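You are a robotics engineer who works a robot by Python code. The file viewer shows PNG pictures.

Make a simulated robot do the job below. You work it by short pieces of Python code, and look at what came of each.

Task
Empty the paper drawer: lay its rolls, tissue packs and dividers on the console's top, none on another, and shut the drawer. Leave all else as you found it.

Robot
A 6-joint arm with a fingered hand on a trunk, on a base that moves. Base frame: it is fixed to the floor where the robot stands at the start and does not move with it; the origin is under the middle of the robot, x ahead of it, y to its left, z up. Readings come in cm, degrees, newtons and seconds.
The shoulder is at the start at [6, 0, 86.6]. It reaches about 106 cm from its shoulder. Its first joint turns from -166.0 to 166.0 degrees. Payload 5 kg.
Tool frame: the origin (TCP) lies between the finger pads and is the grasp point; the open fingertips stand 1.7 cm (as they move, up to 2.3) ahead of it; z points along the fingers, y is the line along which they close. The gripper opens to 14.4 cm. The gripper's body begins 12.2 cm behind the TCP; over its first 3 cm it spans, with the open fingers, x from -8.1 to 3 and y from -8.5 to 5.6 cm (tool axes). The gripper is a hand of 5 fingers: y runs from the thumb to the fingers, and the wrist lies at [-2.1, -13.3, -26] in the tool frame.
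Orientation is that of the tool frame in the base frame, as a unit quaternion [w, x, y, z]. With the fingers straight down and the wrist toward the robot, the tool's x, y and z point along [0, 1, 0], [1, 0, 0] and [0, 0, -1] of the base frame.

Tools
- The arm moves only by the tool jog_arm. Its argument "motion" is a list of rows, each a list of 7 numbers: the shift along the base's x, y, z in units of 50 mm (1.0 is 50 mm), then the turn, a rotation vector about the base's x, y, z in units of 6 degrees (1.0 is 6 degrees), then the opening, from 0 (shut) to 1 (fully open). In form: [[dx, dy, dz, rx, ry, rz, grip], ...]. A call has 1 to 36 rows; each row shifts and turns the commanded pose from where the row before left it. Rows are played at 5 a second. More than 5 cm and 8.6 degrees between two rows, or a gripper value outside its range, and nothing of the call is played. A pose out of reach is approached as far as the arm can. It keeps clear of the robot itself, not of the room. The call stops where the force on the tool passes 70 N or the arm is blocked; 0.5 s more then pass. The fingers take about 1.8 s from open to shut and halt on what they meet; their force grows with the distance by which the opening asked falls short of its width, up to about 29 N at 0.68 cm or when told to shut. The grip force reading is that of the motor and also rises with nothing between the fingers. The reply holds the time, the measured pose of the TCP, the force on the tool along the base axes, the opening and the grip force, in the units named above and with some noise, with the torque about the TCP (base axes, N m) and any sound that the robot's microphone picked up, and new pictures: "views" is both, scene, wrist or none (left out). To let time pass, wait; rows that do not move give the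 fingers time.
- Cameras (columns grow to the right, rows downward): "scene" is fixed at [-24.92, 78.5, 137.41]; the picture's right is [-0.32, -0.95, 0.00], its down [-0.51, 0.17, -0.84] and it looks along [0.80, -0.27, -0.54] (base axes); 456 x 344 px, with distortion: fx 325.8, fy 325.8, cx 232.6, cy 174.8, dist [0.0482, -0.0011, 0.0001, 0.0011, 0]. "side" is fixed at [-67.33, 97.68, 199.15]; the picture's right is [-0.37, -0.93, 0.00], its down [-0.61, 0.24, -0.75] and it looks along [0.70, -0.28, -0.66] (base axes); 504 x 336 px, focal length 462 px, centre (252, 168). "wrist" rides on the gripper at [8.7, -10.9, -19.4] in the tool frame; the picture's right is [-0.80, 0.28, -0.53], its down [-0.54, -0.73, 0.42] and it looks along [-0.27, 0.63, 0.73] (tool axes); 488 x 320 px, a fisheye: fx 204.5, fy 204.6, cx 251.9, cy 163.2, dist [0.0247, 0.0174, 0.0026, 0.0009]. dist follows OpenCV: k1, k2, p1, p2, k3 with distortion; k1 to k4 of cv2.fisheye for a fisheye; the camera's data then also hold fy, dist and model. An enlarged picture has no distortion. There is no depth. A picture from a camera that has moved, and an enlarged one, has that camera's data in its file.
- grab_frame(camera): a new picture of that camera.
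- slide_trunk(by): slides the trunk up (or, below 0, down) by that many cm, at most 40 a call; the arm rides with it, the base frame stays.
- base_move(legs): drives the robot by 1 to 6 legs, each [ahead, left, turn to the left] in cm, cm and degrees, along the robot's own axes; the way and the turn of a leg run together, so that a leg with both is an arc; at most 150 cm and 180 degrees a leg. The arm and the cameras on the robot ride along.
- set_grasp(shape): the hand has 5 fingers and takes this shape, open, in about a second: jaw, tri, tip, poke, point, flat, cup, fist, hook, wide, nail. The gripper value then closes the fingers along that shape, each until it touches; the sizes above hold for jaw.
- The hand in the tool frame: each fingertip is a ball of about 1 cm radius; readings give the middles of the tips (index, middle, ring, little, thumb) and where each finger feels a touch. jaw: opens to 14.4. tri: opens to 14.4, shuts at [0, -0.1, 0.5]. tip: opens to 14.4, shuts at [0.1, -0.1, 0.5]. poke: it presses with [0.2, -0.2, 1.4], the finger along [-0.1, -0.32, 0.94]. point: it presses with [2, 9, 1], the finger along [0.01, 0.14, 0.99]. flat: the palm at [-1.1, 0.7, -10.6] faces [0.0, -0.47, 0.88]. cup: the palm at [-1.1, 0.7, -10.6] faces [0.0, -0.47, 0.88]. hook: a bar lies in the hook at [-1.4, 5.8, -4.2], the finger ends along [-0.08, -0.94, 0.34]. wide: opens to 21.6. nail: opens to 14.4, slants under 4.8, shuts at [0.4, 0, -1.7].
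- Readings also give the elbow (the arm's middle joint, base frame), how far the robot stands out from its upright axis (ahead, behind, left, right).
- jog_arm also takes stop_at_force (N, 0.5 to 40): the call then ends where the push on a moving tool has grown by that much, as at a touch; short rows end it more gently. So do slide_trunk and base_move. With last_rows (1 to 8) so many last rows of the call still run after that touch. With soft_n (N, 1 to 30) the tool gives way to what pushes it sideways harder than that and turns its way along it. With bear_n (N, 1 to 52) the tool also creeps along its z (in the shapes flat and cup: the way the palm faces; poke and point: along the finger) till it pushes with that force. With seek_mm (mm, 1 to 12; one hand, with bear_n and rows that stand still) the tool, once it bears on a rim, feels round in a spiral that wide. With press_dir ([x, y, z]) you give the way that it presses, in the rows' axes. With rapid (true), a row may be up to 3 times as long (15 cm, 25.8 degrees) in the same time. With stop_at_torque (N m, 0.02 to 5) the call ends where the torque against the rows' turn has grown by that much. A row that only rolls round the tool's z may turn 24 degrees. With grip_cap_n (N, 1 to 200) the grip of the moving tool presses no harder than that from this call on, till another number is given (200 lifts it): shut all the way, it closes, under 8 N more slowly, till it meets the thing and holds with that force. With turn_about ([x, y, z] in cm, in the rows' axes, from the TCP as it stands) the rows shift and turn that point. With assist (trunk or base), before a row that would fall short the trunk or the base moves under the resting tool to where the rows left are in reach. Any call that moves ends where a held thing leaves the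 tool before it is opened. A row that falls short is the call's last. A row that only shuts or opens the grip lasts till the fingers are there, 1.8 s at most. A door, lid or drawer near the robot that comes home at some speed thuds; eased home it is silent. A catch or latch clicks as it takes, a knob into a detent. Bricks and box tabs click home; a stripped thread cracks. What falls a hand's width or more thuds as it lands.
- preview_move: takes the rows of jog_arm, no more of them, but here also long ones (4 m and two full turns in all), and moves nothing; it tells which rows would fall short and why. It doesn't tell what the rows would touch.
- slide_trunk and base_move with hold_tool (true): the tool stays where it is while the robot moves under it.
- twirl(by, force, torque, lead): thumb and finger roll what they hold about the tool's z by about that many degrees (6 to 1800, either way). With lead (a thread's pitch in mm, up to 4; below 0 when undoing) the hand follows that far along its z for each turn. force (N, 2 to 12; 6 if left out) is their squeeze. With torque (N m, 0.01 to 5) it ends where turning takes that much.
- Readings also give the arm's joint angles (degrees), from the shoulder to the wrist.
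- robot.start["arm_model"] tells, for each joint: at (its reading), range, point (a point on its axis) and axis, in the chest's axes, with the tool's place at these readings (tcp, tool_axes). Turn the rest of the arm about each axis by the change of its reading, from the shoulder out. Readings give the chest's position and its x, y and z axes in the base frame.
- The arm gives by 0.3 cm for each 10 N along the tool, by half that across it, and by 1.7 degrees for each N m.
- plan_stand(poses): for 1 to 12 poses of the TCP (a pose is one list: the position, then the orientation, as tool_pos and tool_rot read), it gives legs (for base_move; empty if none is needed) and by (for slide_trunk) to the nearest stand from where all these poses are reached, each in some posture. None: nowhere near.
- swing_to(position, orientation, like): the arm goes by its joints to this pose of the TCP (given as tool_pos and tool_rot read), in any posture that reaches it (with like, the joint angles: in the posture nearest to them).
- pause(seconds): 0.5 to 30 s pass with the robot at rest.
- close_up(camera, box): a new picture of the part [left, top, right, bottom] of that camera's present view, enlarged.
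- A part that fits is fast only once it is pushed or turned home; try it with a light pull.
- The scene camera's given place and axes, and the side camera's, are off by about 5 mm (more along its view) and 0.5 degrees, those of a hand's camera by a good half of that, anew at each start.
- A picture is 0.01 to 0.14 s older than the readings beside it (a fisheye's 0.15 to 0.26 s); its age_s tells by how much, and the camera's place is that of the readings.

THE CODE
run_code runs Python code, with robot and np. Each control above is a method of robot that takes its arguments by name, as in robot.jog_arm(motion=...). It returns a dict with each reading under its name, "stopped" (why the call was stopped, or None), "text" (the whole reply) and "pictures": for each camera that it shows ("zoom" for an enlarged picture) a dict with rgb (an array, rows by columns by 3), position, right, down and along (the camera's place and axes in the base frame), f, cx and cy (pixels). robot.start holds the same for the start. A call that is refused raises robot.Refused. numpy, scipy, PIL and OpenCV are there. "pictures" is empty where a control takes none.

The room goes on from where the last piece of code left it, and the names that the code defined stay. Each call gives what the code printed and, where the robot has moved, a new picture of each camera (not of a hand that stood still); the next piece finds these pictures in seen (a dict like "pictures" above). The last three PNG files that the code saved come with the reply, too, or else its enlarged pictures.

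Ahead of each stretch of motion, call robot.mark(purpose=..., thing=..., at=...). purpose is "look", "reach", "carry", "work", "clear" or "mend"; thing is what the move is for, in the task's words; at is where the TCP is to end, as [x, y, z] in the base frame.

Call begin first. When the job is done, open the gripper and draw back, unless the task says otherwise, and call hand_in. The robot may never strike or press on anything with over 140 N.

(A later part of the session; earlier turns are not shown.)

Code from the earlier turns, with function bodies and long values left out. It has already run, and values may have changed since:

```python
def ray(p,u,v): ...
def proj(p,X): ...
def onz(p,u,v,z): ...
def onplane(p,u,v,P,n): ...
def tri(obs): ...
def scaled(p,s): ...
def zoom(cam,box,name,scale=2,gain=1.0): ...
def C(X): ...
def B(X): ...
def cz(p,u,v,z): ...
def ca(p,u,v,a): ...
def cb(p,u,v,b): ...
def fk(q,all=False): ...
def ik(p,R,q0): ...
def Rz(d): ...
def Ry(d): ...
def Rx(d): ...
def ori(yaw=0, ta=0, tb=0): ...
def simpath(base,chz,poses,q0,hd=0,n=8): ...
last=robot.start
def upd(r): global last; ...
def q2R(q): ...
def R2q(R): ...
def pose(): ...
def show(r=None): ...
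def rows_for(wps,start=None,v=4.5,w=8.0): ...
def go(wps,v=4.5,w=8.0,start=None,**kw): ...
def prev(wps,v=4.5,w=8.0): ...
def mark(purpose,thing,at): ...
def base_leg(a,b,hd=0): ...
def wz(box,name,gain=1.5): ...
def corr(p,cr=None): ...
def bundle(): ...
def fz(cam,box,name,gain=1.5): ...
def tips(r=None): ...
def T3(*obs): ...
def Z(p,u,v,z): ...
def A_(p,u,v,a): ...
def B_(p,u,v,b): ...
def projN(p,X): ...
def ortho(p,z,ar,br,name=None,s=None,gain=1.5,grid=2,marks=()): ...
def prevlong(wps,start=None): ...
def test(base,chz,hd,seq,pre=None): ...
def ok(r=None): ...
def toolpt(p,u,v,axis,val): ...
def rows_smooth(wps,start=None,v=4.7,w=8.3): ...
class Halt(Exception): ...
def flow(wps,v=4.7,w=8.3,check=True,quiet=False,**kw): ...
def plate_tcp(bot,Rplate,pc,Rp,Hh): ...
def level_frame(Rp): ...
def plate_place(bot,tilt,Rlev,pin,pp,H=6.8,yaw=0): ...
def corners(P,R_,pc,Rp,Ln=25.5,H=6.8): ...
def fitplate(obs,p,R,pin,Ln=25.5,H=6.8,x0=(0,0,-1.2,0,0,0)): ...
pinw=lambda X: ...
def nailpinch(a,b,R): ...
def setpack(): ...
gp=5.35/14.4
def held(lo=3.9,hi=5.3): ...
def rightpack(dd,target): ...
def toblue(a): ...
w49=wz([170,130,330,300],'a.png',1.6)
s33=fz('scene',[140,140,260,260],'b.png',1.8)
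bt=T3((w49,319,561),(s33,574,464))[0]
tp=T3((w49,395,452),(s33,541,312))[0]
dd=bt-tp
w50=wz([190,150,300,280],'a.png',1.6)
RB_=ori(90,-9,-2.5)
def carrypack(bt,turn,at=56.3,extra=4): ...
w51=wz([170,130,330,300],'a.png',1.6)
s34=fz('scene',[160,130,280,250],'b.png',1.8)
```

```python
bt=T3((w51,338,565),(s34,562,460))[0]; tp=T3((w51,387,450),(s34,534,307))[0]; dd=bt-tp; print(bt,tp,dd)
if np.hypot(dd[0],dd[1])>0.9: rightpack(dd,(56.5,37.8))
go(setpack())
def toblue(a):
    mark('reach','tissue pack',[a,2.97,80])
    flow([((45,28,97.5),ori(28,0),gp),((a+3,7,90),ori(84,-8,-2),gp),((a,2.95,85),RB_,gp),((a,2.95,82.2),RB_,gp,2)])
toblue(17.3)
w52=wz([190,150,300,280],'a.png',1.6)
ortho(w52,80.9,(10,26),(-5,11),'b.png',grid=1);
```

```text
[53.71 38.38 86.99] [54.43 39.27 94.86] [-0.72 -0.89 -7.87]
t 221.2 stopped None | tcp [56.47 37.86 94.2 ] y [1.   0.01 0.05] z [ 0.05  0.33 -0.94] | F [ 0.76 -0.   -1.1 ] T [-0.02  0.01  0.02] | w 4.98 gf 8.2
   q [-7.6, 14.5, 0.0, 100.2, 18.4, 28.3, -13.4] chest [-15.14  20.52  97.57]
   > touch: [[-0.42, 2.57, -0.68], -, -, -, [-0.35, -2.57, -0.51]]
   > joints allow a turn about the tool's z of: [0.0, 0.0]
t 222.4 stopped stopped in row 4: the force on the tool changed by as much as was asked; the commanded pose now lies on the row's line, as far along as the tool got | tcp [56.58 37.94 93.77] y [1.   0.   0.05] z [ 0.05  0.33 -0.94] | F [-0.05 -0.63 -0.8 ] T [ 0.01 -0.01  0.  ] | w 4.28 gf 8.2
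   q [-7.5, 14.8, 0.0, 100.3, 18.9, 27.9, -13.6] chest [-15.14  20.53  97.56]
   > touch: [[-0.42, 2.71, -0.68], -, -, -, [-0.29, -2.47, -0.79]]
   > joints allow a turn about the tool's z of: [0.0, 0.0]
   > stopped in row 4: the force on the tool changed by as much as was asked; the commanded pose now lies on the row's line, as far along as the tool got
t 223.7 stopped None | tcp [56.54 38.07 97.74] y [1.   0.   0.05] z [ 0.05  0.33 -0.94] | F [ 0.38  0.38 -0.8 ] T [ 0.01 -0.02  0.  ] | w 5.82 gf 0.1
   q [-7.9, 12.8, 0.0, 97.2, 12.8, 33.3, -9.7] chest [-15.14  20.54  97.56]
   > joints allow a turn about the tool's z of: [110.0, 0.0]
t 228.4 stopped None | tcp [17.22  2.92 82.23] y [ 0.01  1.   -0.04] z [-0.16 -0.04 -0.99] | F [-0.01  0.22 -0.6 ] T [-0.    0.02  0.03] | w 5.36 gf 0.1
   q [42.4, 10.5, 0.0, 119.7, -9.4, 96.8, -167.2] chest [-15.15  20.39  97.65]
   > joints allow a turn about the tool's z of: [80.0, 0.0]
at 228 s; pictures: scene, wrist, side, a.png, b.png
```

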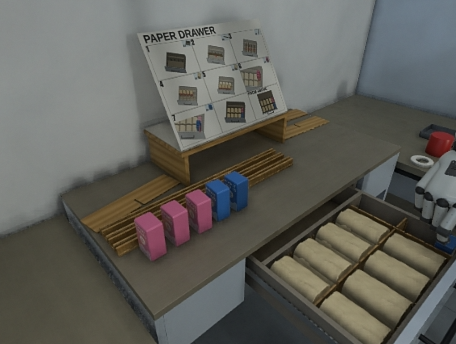

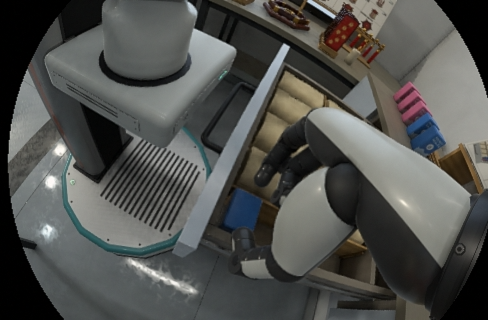

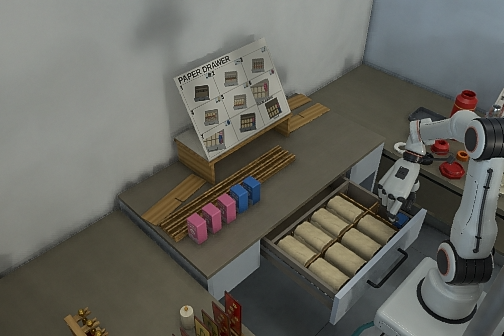

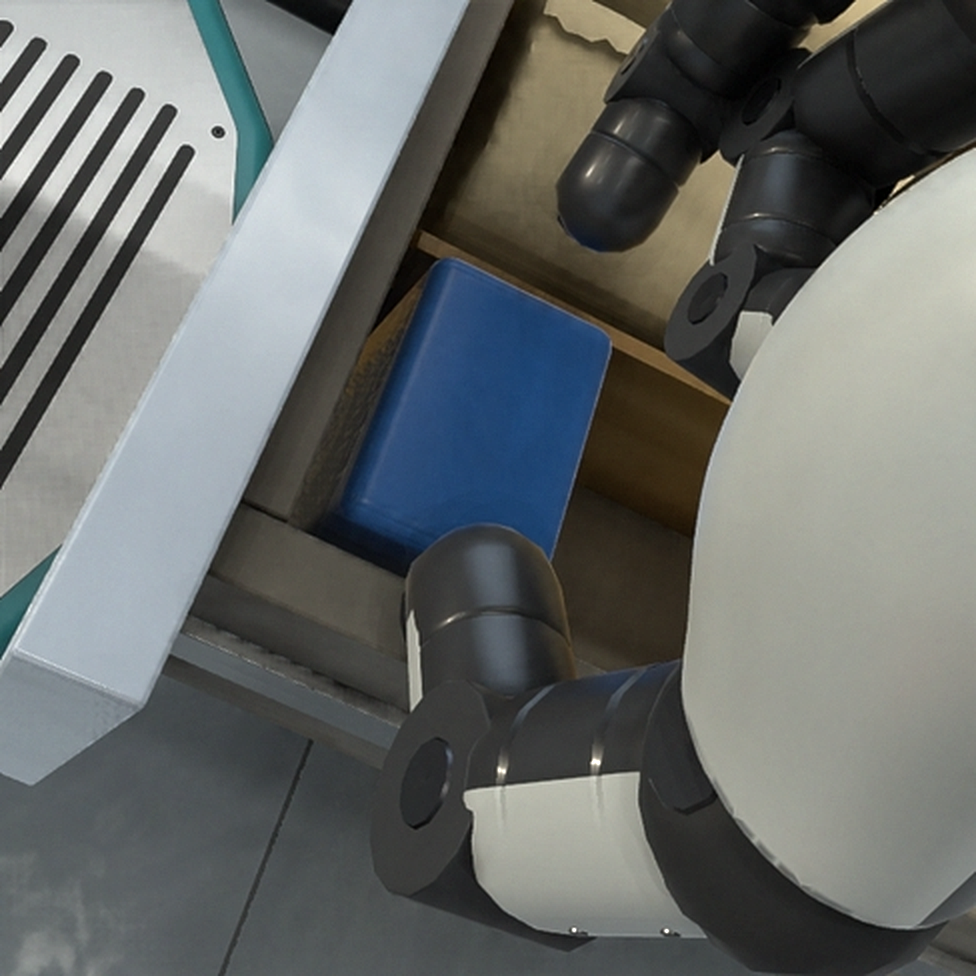

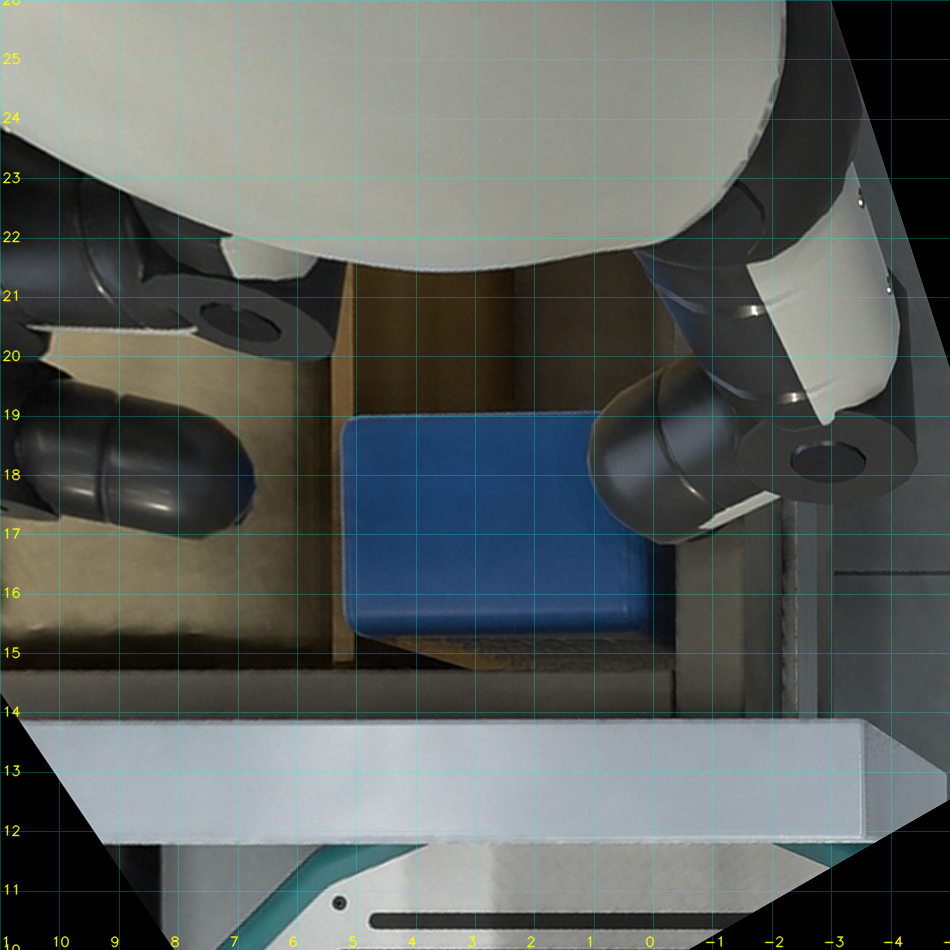

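```python
pg=nailpinch(17.2,2.93,RB_)
if held():
    Rf=carrypack(32.3,-90,56.5,extra=7)
w53=wz([170,130,330,300],'a.png',1.6)
s35=fz('scene',[175,120,295,240],'b.png',1.8)
```

```text
t 230.3 stopped stopped in row 7: the force on the tool changed by as much as was asked; the commanded pose now lies on the row's line, as far along as the tool got | tcp [17.34  2.87 80.29] y [-0.    1.   -0.05] z [-0.16 -0.05 -0.99] | F [0.14 1.35 1.  ] T [-0.01 -0.01 -0.01] | w 5.34 gf 0.2
   q [42.2, 12.1, 0.0, 120.5, -8.1, 93.4, -166.5] chest [-15.15  20.39  97.64]
   > touch: [-, -, -, -, [-0.45, -3.34, 0.09]]
   > joints allow a turn about the tool's z of: [70.0, 0.0]
   > stopped in row 7: the force on the tool changed by as much as was asked; the commanded pose now lies on the row's line, as far along as the tool got
t 231.1 stopped None | tcp [17.09  2.94 80.2 ] y [-0.    1.   -0.05] z [-0.16 -0.05 -0.99] | F [-0.34  0.47  3.6 ] T [-0.02 -0.   -0.02] | w 5.1 gf 4.9
   q [42.3, 12.4, 0.0, 120.8, -7.8, 92.8, -166.5] chest [-15.16  20.39  97.65]
   > touch: [[0.13, 2.45, -0.95], -, -, -, [-0.05, -2.63, -0.72]]
   > joints allow a turn about the tool's z of: [70.0, 0.0]
t 232.8 stopped None | tcp [17.04  3.   79.86] y [-0.    1.   -0.05] z [-0.16 -0.05 -0.99] | F [-0.17 -0.91  3.4 ] T [-0.07 -0.    0.  ] | w 4.6 gf 4.9
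   q [42.2, 12.5, 0.0, 121.0, -7.6, 92.3, -166.4] chest [-15.16  20.39  97.65]
   > mean force: [0.21, -0.65, 2.76]
   > touch: [[0.07, 2.57, -1.25], -, -, -, [-0.11, -2.78, -0.82]]
   > joints allow a turn about the tool's z of: [70.0, 0.0]
[[0.15, 3.33, -1.51], [0.12, -3.4, -1.71]] [array([17.13,  6.4 , 81.21]), array([17.2 , -0.31, 81.73])]
t 234.4 stopped None | tcp [17.14  2.86 83.2 ] y [ 0.    1.   -0.04] z [-0.15 -0.04 -0.99] | F [-0.3 -0.2  0.2] T [ 0.06 -0.02 -0.01] | w 4.21 gf 8.3
   q [42.6, 9.5, 0.0, 119.4, -10.1, 98.3, -168.0] chest [-15.16  20.4   97.64]
   > touch: [[-0.28, 2.55, -0.74], -, -, -, [-0.45, -2.6, -0.62]]
   > joints allow a turn about the tool's z of: [80.0, 0.0]
[[0.22, 3.29, -1.61], [0.23, -3.44, -1.71]]
t 239.6 stopped None | tcp [56.61 32.31 94.66] y [ 1.    0.01 -0.04] z [-0.04  0.27 -0.96] | F [-0.08 -0.18  0.2 ] T [0.01 0.02 0.  ] | w 4.23 gf 7.6
   q [-2.6, 16.2, 0.0, 94.4, 10.1, 40.4, -16.2] chest [-15.08  20.48  97.56]
   > touch: [[-0.38, 2.62, -0.69], -, -, -, [-0.38, -2.6, -0.68]]
   > joints allow a turn about the tool's z of: [110.0, -110.0]
[[0.22, 3.29, -1.61], [0.23, -3.44, -1.71]]
at 240 s; pictures: scene, wrist, side, a.png, b.png
```

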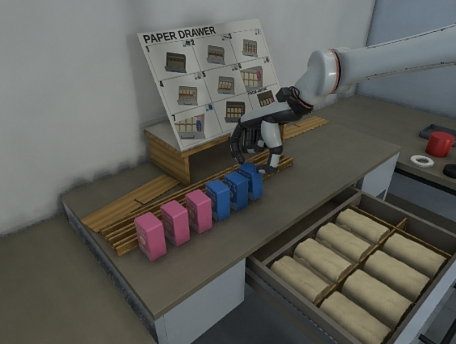

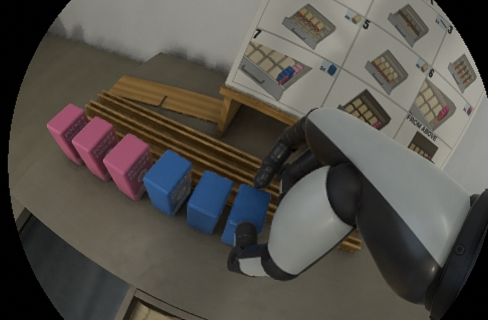

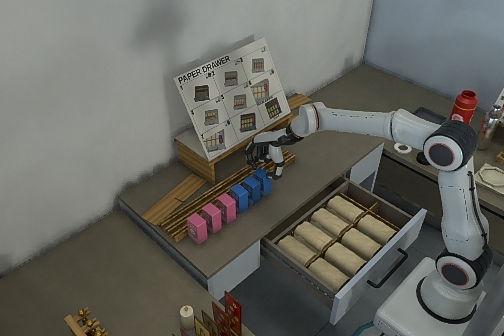

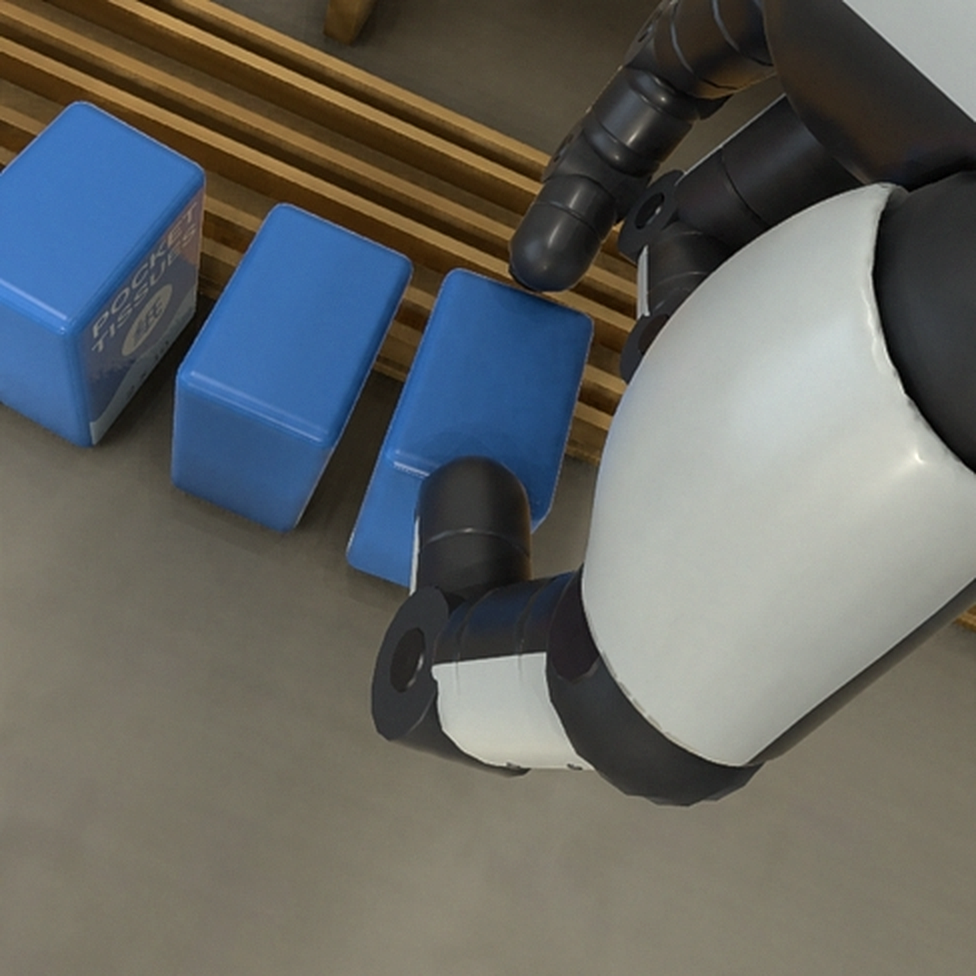

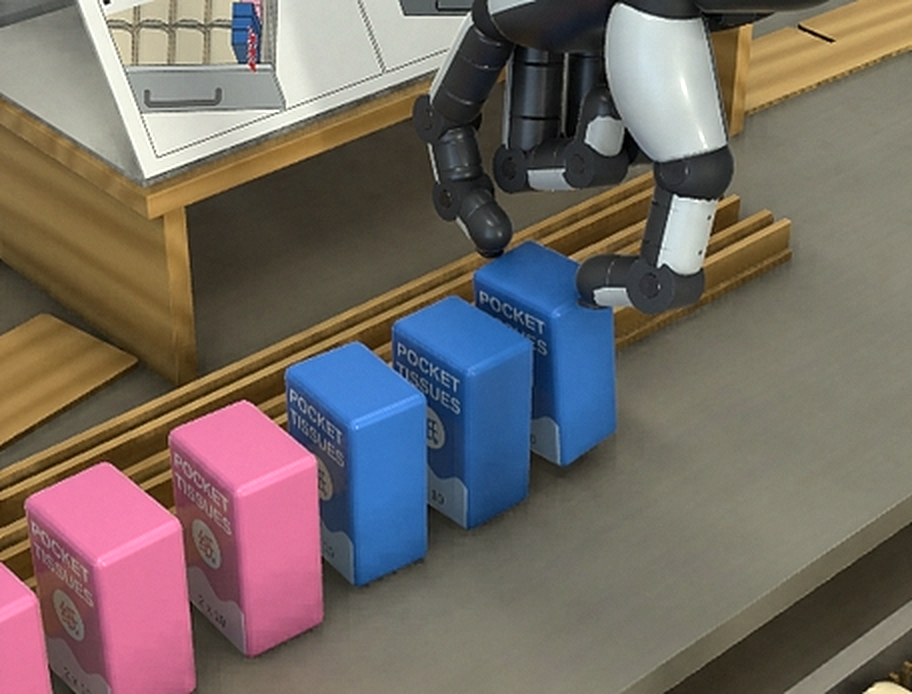

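```python
go(setpack())
mark('reach','roll',[34.7,19.7,78.7])
flow([((44,25,97),ori(-40,5),5.9/14.4)],quiet=True)
r=upd(robot.set_grasp(shape='tri')); print(r['fingertips'])
gr=7.4/14.4; RT_=ori(-90,10)
flow([((35.5,20,90),ori(-86,10),gr),((34.7,19.7,86),RT_,gr),((34.7,19.7,83.5),RT_,gr,2)])
print(last['fingertips'])
w54=wz([110,110,350,320],'a.png',1.6)
s36=fz('scene',[270,170,440,320],'b.png',1.6)
ortho(w54,80.5,(24,44),(4,34),'c.png',grid=1);
```

```text
t 241.2 stopped stopped in row 5: the force on the tool changed by as much as was asked; the commanded pose now lies on the row's line, as far along as the tool got | tcp [56.6  32.32 93.87] y [ 1.    0.   -0.04] z [-0.04  0.27 -0.96] | F [-0.07 -0.41 -0.1 ] T [ 0.02 -0.02  0.  ] | w 4.25 gf 8.2
   q [-2.7, 16.6, 0.0, 95.1, 10.4, 39.0, -15.5] chest [-15.08  20.48  97.55]
   > touch: [[-0.37, 2.7, -0.77], -, -, -, [-0.4, -2.59, -0.63]]
   > joints allow a turn about the tool's z of: [110.0, -110.0]
   > stopped in row 5: the force on the tool changed by as much as was asked; the commanded pose now lies on the row's line, as far along as the tool got
t 242.4 stopped None | tcp [56.68 32.14 97.64] y [ 1.    0.   -0.04] z [-0.04  0.27 -0.96] | F [ 0.17  0.14 -0.4 ] T [ 0.01  0.02 -0.02] | w 5.84 gf 0.1
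   q [-2.7, 15.1, 0.0, 91.6, 6.5, 44.5, -14.1] chest [-15.08  20.48  97.55]
   > joints allow a turn about the tool's z of: [100.0, -110.0]
[[1.1, 7.93, 0.56], [-1.29, 7.44, 0.52], [-3.56, -1.01, -7.96], [-5.18, -1.15, -8.83], [0.06, -8.13, 0.31]]
t 248.5 stopped None | tcp [34.67 19.67 83.38] y [ 0. -1. -0.] z [ 0.17  0.   -0.99] | F [ 0.59 -0.91 -0.3 ] T [ 0.01 -0.01  0.  ] | w 7.44 gf 0.1
   q [-18.5, 3.1, 0.0, 128.0, -64.2, 72.8, 117.4] chest [-15.17  20.44  97.63]
   > joints allow a turn about the tool's z of: [130.0, -50.0]
[[1.11, 4.61, 0.5], [-1.18, 4.68, 0.55], [-3.43, -0.94, -7.87], [-5.18, -1.15, -8.83], [0.01, -4.84, 0.4]]
at 249 s; pictures: scene, wrist, side, a.png, b.png, c.png
```

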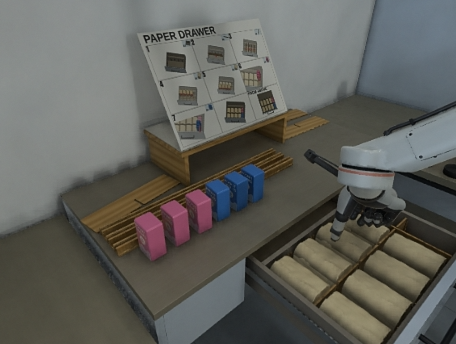

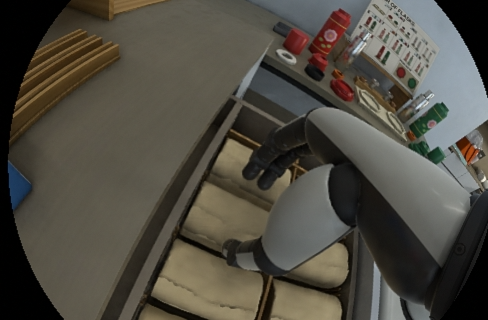

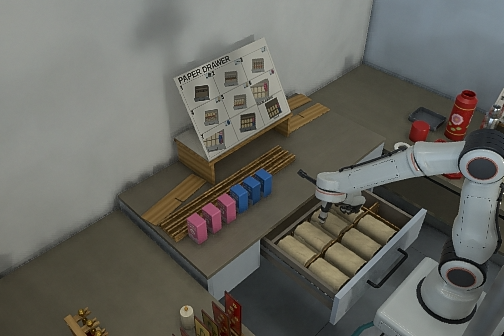

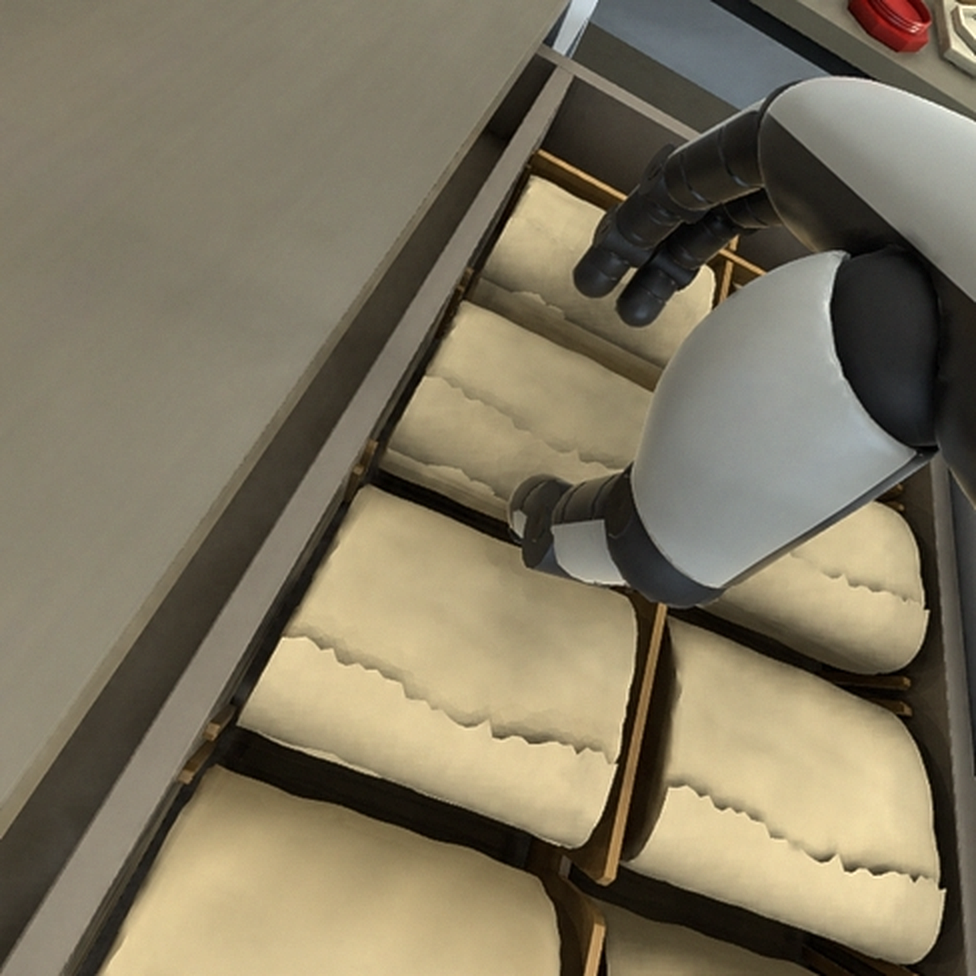

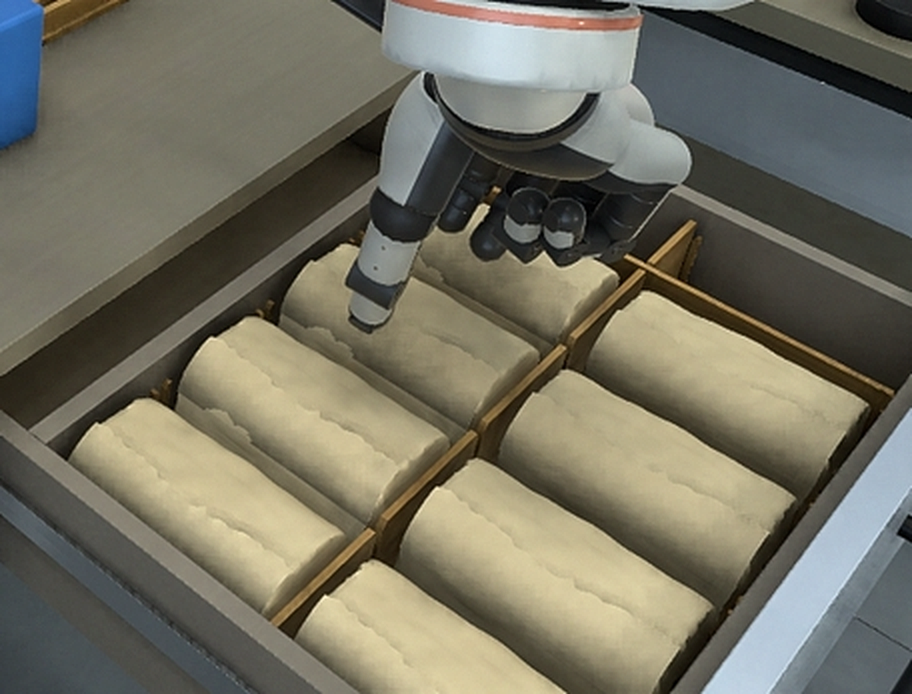

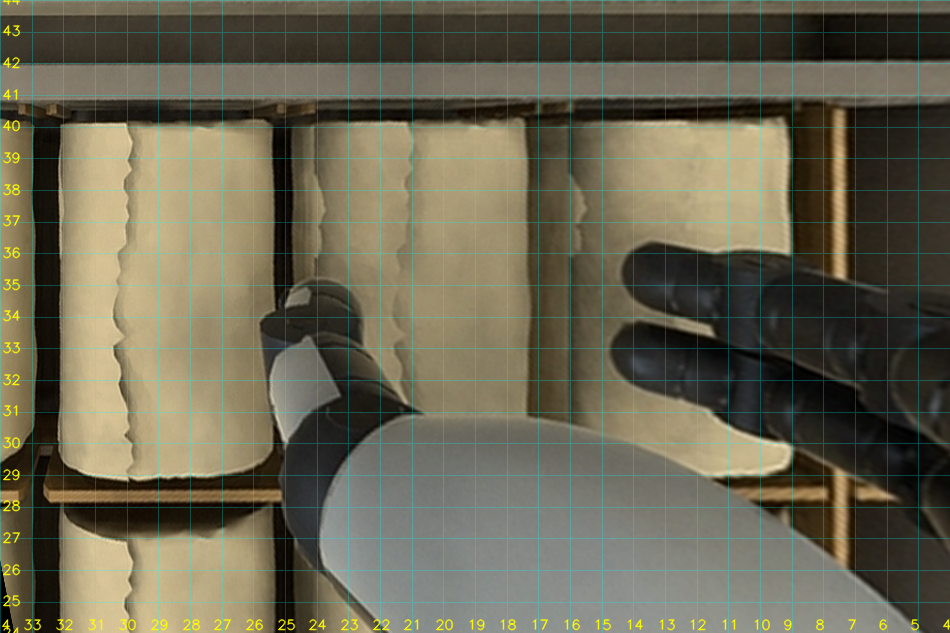

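```python
go([((34.45,19.7,80.3),RT_,gr,1.6),((34.45,19.7,77.9),RT_,gr,0.4)],stop_at_force=7)
print([C(t) for t in tips()])
go([(None,None,0)]*2,grip_cap_n=12,bear_n=4)
print([C(t) for t in tips()])
p,R=pose()
mark('carry','roll',[64.3,-19.5,92.3])
go([(p+[0,0,0.6],R,0,0.3),(p+[0,0,3.4],R,0,0.95)])
w55=wz([110,110,350,320],'a.png',1.6)
s37=fz('scene',[270,170,440,320],'b.png',1.6)
```

```text
t 251.8 stopped stopped in row 8: the force on the tool changed by as much as was asked; the commanded pose now lies on the row's line, as far along as the tool got | tcp [34.49 19.75 78.44] y [-0.01 -1.    0.01] z [ 0.17 -0.01 -0.98] | F [0.  0.  4.2] T [-0.22  0.05 -0.01] | w 7.33 gf 0.0
   q [-19.1, 9.0, 0.0, 130.0, -65.7, 66.8, 127.0] chest [-15.18  20.45  97.62]
   > joints allow a turn about the tool's z of: [120.0, -40.0]
   > stopped in row 8: the force on the tool changed by as much as was asked; the commanded pose now lies on the row's line, as far along as the tool got
[array([35.73, 15.03, 78.17]), array([33.39, 15.02, 77.7 ]), array([29.75, 20.76, 85.59]), array([27.86, 20.99, 86.23]), array([34.59, 24.59, 78.02])]
t 253.0 stopped None | tcp [34.47 19.74 78.39] y [-0.01 -1.    0.  ] z [ 0.17 -0.01 -0.98] | F [-0.5  -0.66  2.4 ] T [-0.09 -0.01 -0.01] | w 5.47 gf 0.0
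   q [-19.0, 9.0, 0.0, 130.0, -65.6, 66.6, 127.0] chest [-15.18  20.44  97.63]
   > mean force: [-0.08, -0.61, 2.93]
   > joints allow a turn about the tool's z of: [120.0, -40.0]
[array([35.81, 16.04, 78.06]), array([33.37, 16.15, 77.65]), array([29.73, 20.73, 85.54]), array([27.84, 20.96, 86.18]), array([34.57, 24.03, 77.88])]
t 254.5 stopped None | tcp [34.46 19.83 81.51] y [-0. -1.  0.] z [ 0.17 -0.   -0.98] | F [ 0.13  0.05 -1.1 ] T [-0.03  0.   -0.03] | w 3.99 gf 11.7
   q [-19.0, 4.9, 0.0, 129.1, -64.6, 70.5, 121.4] chest [-15.16  20.45  97.62]
   > joints allow a turn about the tool's z of: [130.0, -40.0]
at 255 s; pictures: scene, wrist, side, a.png, b.png
```

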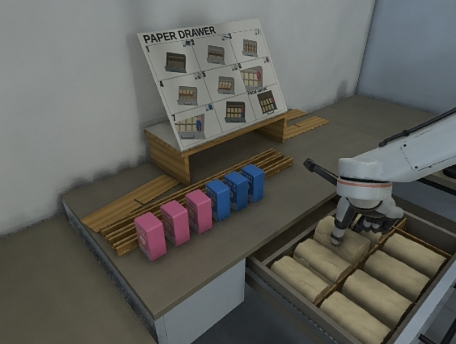

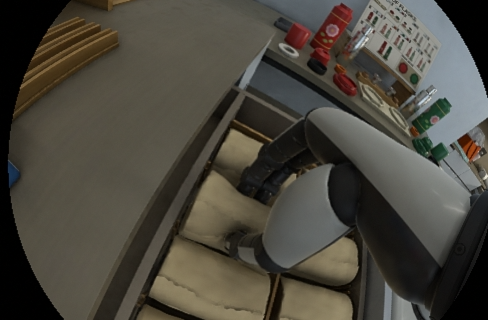

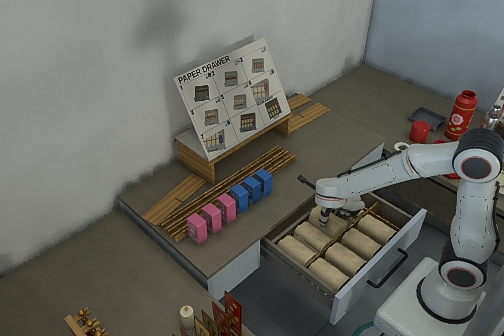

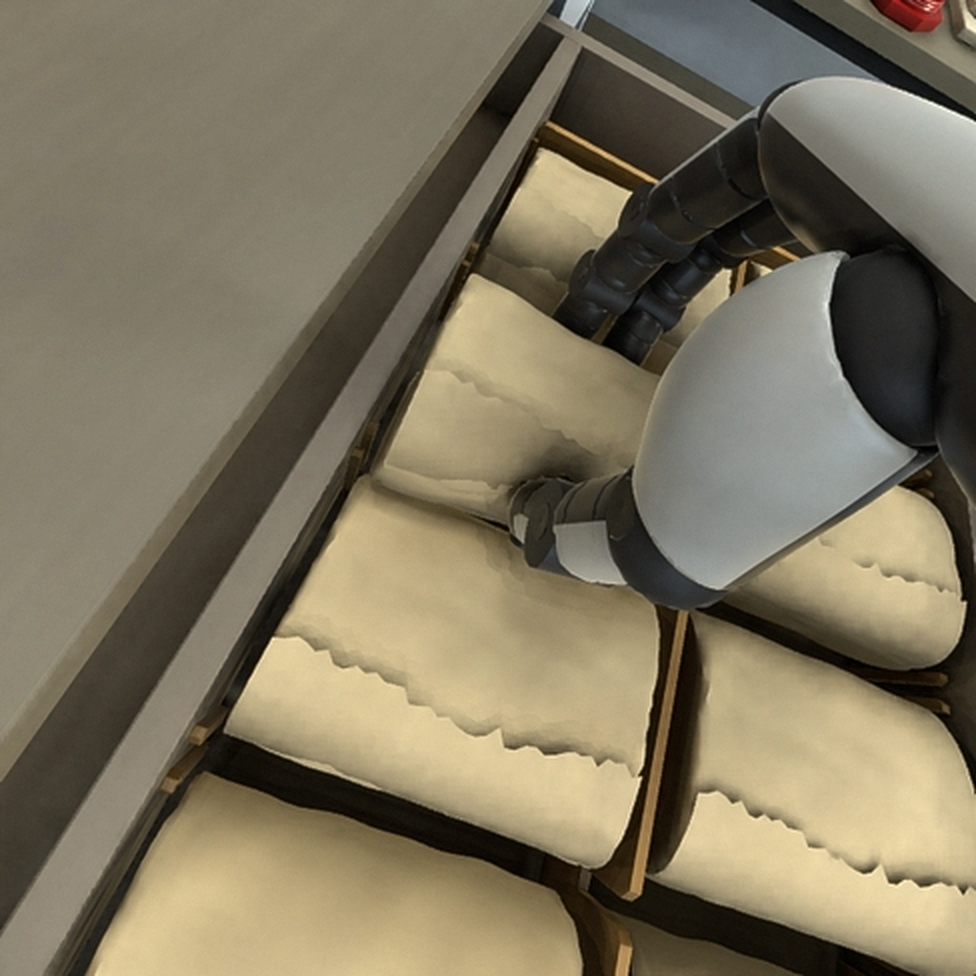

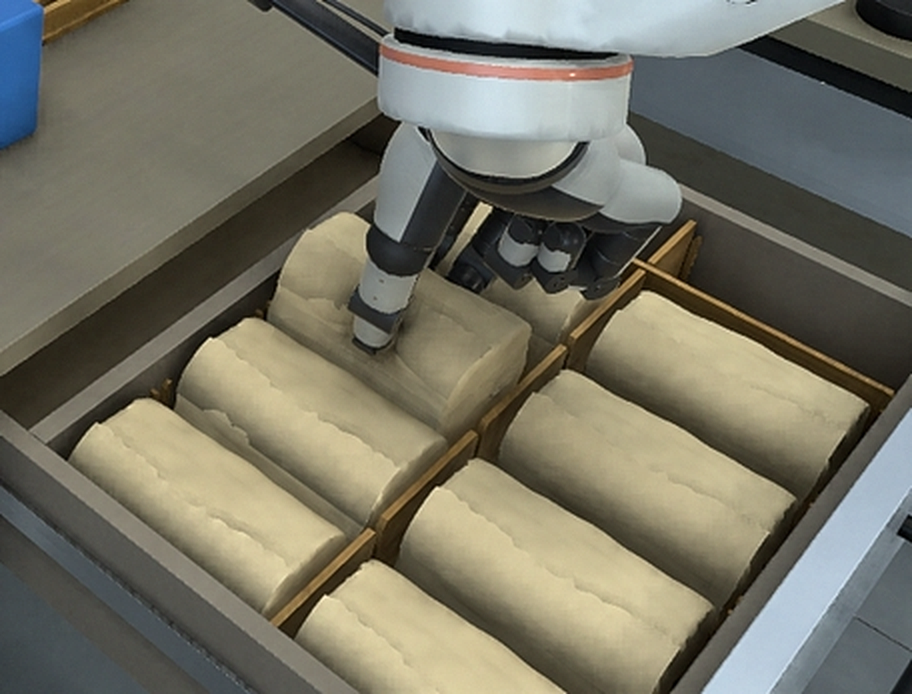

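```python
p,R=pose()
PP=np.array([64.2,-19.3,92.2])
mark('carry','roll',PP)
flow([((p[0],p[1],87),R,0,2.0),((p[0]+0.5,p[1]-3,95.5),R,0,3.3),((61,-16,95.5),R,0,4.5),(PP+[0,0,1.5],R,0,3)],grip_cap_n=8)
print(last['fingertips'])
w56=wz([110,110,350,320],'a.png',1.6)
s38=fz('scene',[290,70,410,170],'b.png',1.6)
d38=fz('side',[290,70,400,160],'c.png',1.6)
```

```text
t 260.6 stopped None | tcp [ 64.47 -19.29  93.71] y [-0. -1. -0.] z [ 0.18  0.   -0.98] | F [-0.8   0.67  0.8 ] T [0.03 0.06 0.04] | w 0.33 gf 7.8
   q [21.5, 53.5, 0.0, 36.9, -56.4, 81.7, 55.1] chest [-15.15  20.41  97.61]
   > joints allow a turn about the tool's z of: [0.0, -110.0]
[[1.11, -0.29, 0.33], [-1.2, 0.54, 0.84], [-3.52, -0.65, -9.29], [-5.14, -0.83, -10.03], [-0.19, -2.85, 0.54]]
at 262 s; pictures: scene, wrist, side, a.png, b.png, c.png
```

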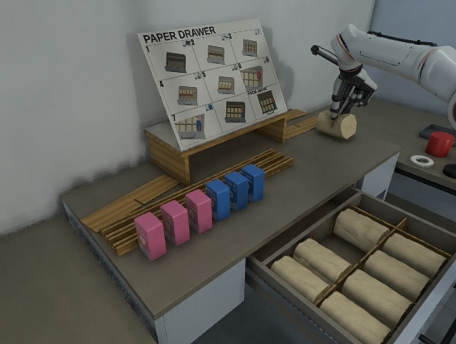

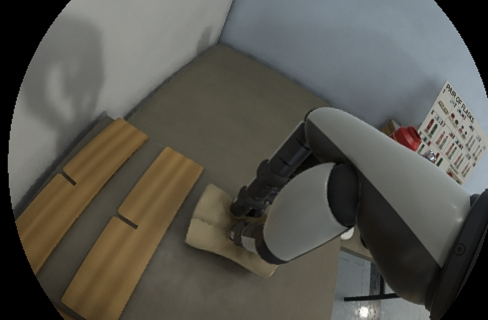

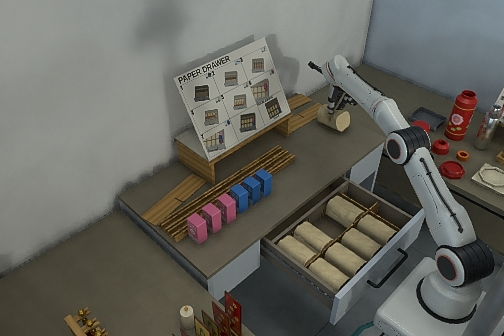

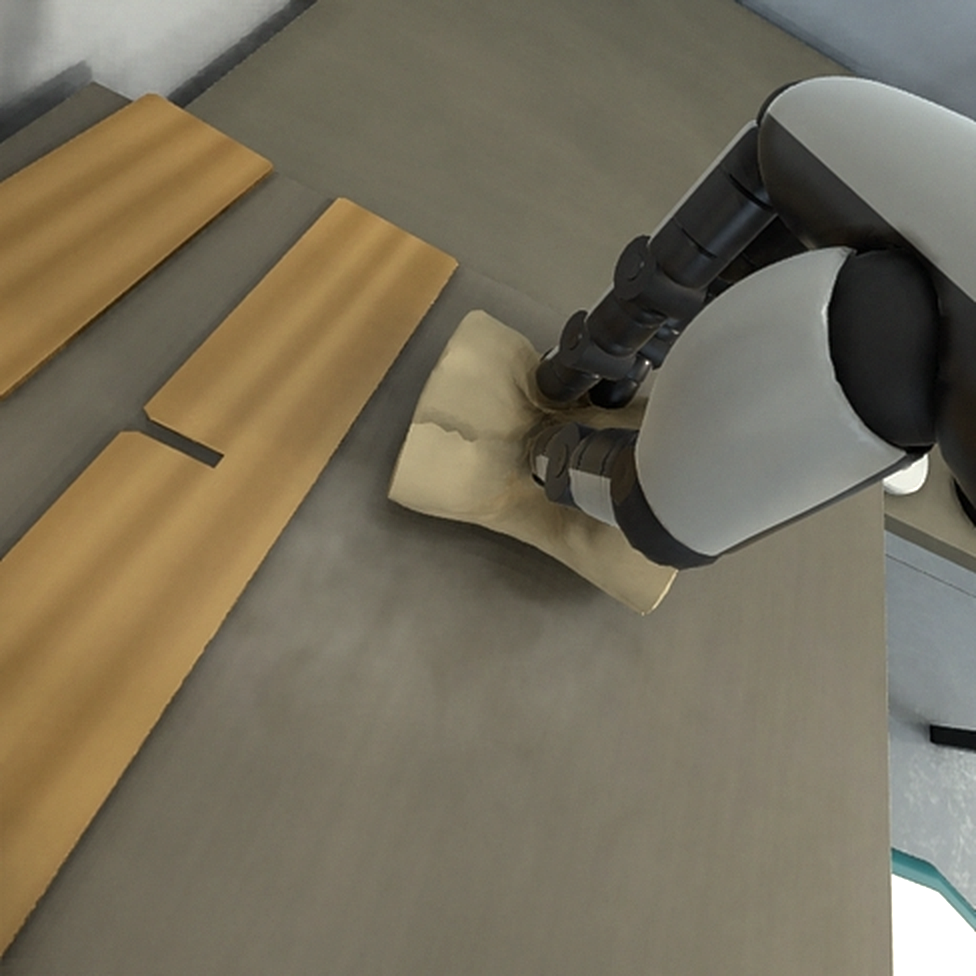

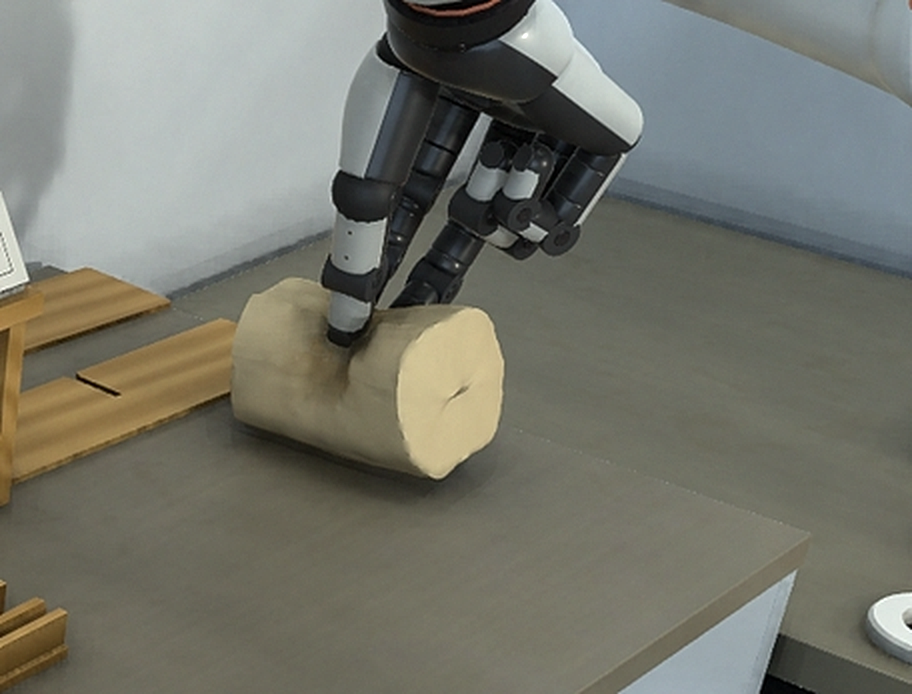

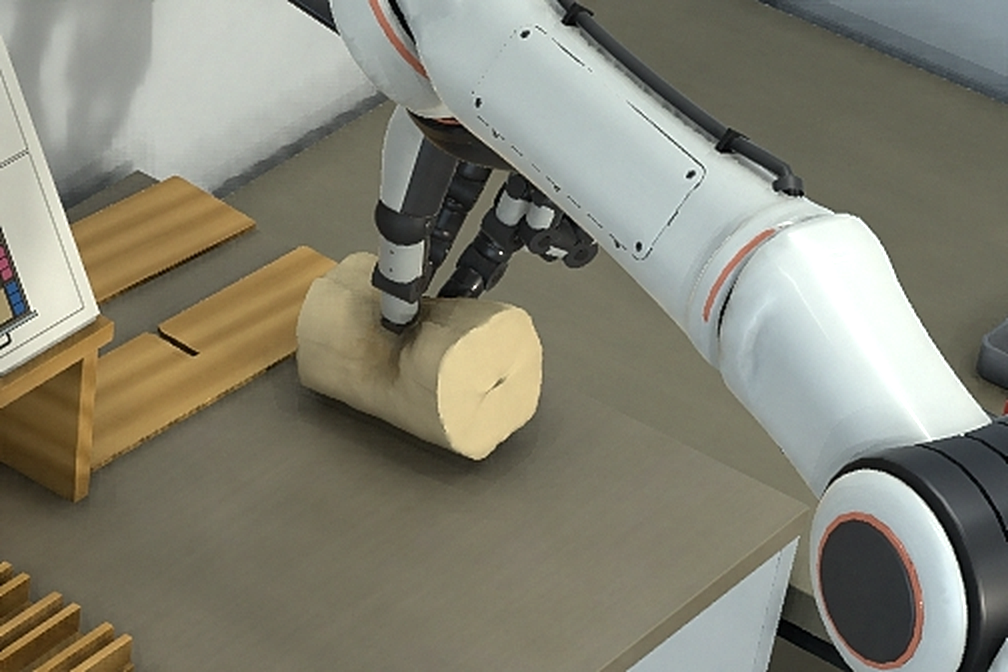

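```python
show()
import inspect
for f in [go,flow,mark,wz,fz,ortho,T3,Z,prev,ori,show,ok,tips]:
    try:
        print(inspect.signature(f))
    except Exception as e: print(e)
s=fz('scene',[150,40,400,230],'s.png',1.0)
d=fz('side',[170,50,430,240],'d.png',1.0)
w=wz([0,0,488,320],'w.png',1.0)
```

```text
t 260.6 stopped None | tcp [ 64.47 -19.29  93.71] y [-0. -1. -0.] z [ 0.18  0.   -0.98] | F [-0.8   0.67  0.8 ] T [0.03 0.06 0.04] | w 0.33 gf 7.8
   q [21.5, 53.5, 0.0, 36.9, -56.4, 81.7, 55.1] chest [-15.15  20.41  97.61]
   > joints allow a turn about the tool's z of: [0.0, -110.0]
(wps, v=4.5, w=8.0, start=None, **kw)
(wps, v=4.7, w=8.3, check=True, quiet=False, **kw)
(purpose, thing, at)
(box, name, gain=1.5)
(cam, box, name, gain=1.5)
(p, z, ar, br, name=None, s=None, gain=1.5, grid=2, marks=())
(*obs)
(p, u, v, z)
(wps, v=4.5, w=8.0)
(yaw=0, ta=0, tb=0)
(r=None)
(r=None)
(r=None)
at 266 s; pictures: s.png, d.png, w.png
```

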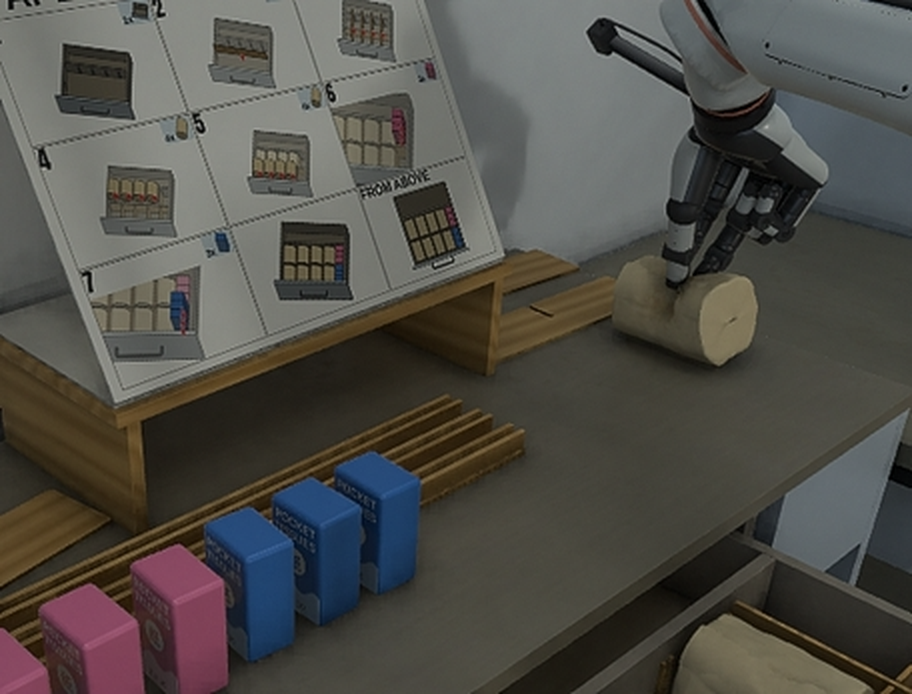

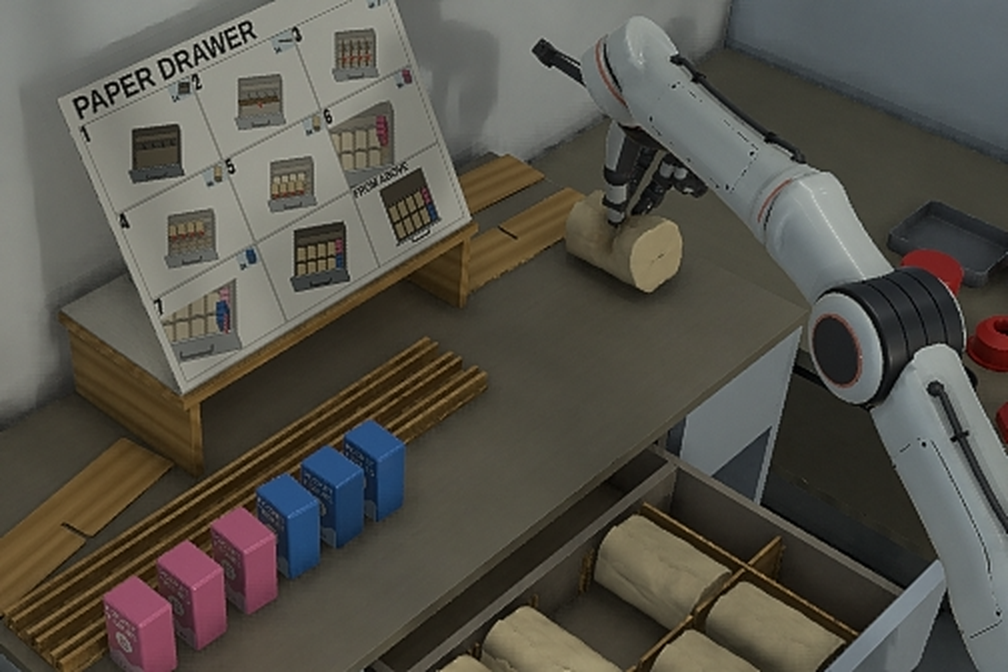

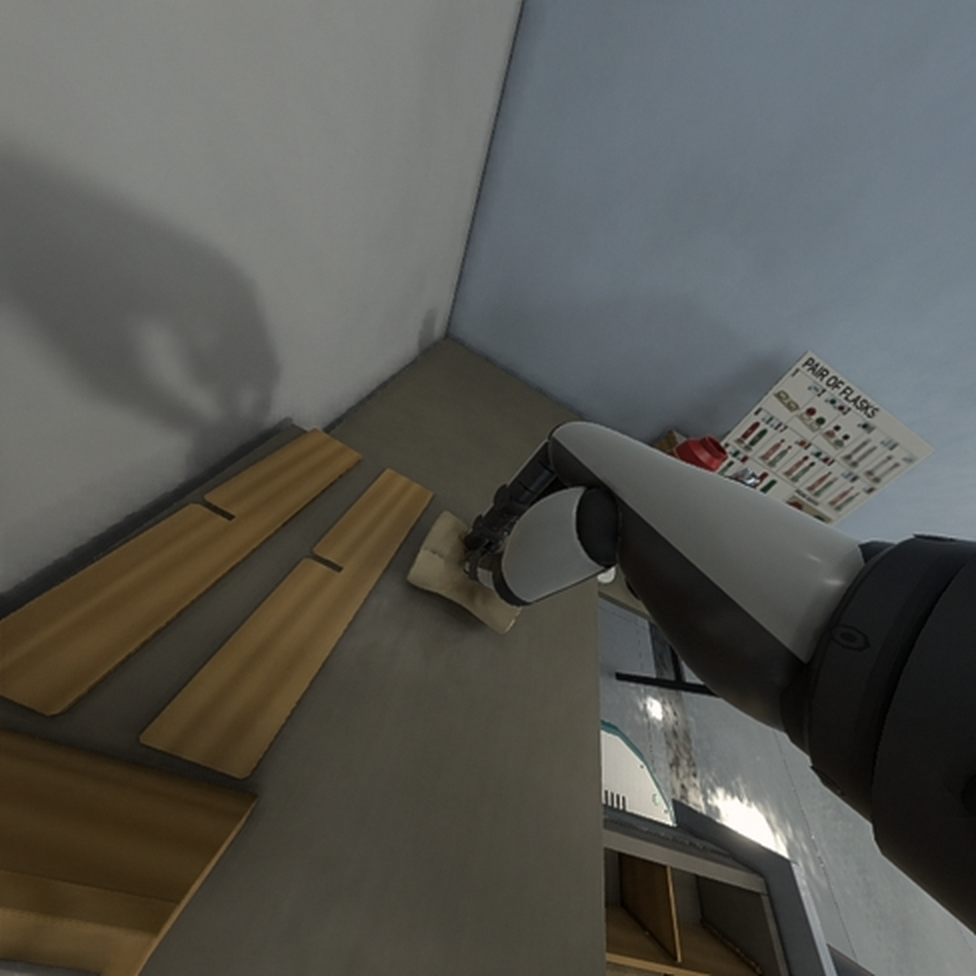

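```python
print(T3((s,733,320),(d,659,257)))
print(T3((s,720,365),(d,648,292)))
s2=fz('scene',[305,100,370,150],'s.png',1.2)
d2=fz('side',[305,90,360,132],'d.png',1.2)
w2=wz([180,220,280,320],'w.png',1.5)
print(C(tips()))
print(last['text'])
```

```text
(array([ 57.81, -16.86,  90.77]), [0.07, 0.07])
(array([ 57.43, -15.25,  86.82]), [0.15, 0.15])
Traceback (most recent call last):
  File "code90", line 6, in <module>
    print(C(tips()))
          ~^^^^^^^^
  File "code8", line 4, in C
    def C(X): return RC.T@np.array(X,float)
                     ~~~~^~~~~~~~~~~~~~~~~~
ValueError: matmul: Input operand 1 has a mismatch in its core dimension 0, with gufunc signature (n?,k),(k,m?)->(n?,m?) (size 5 is different from 3)
at 270 s; pictures: s.png, d.png, w.png
```

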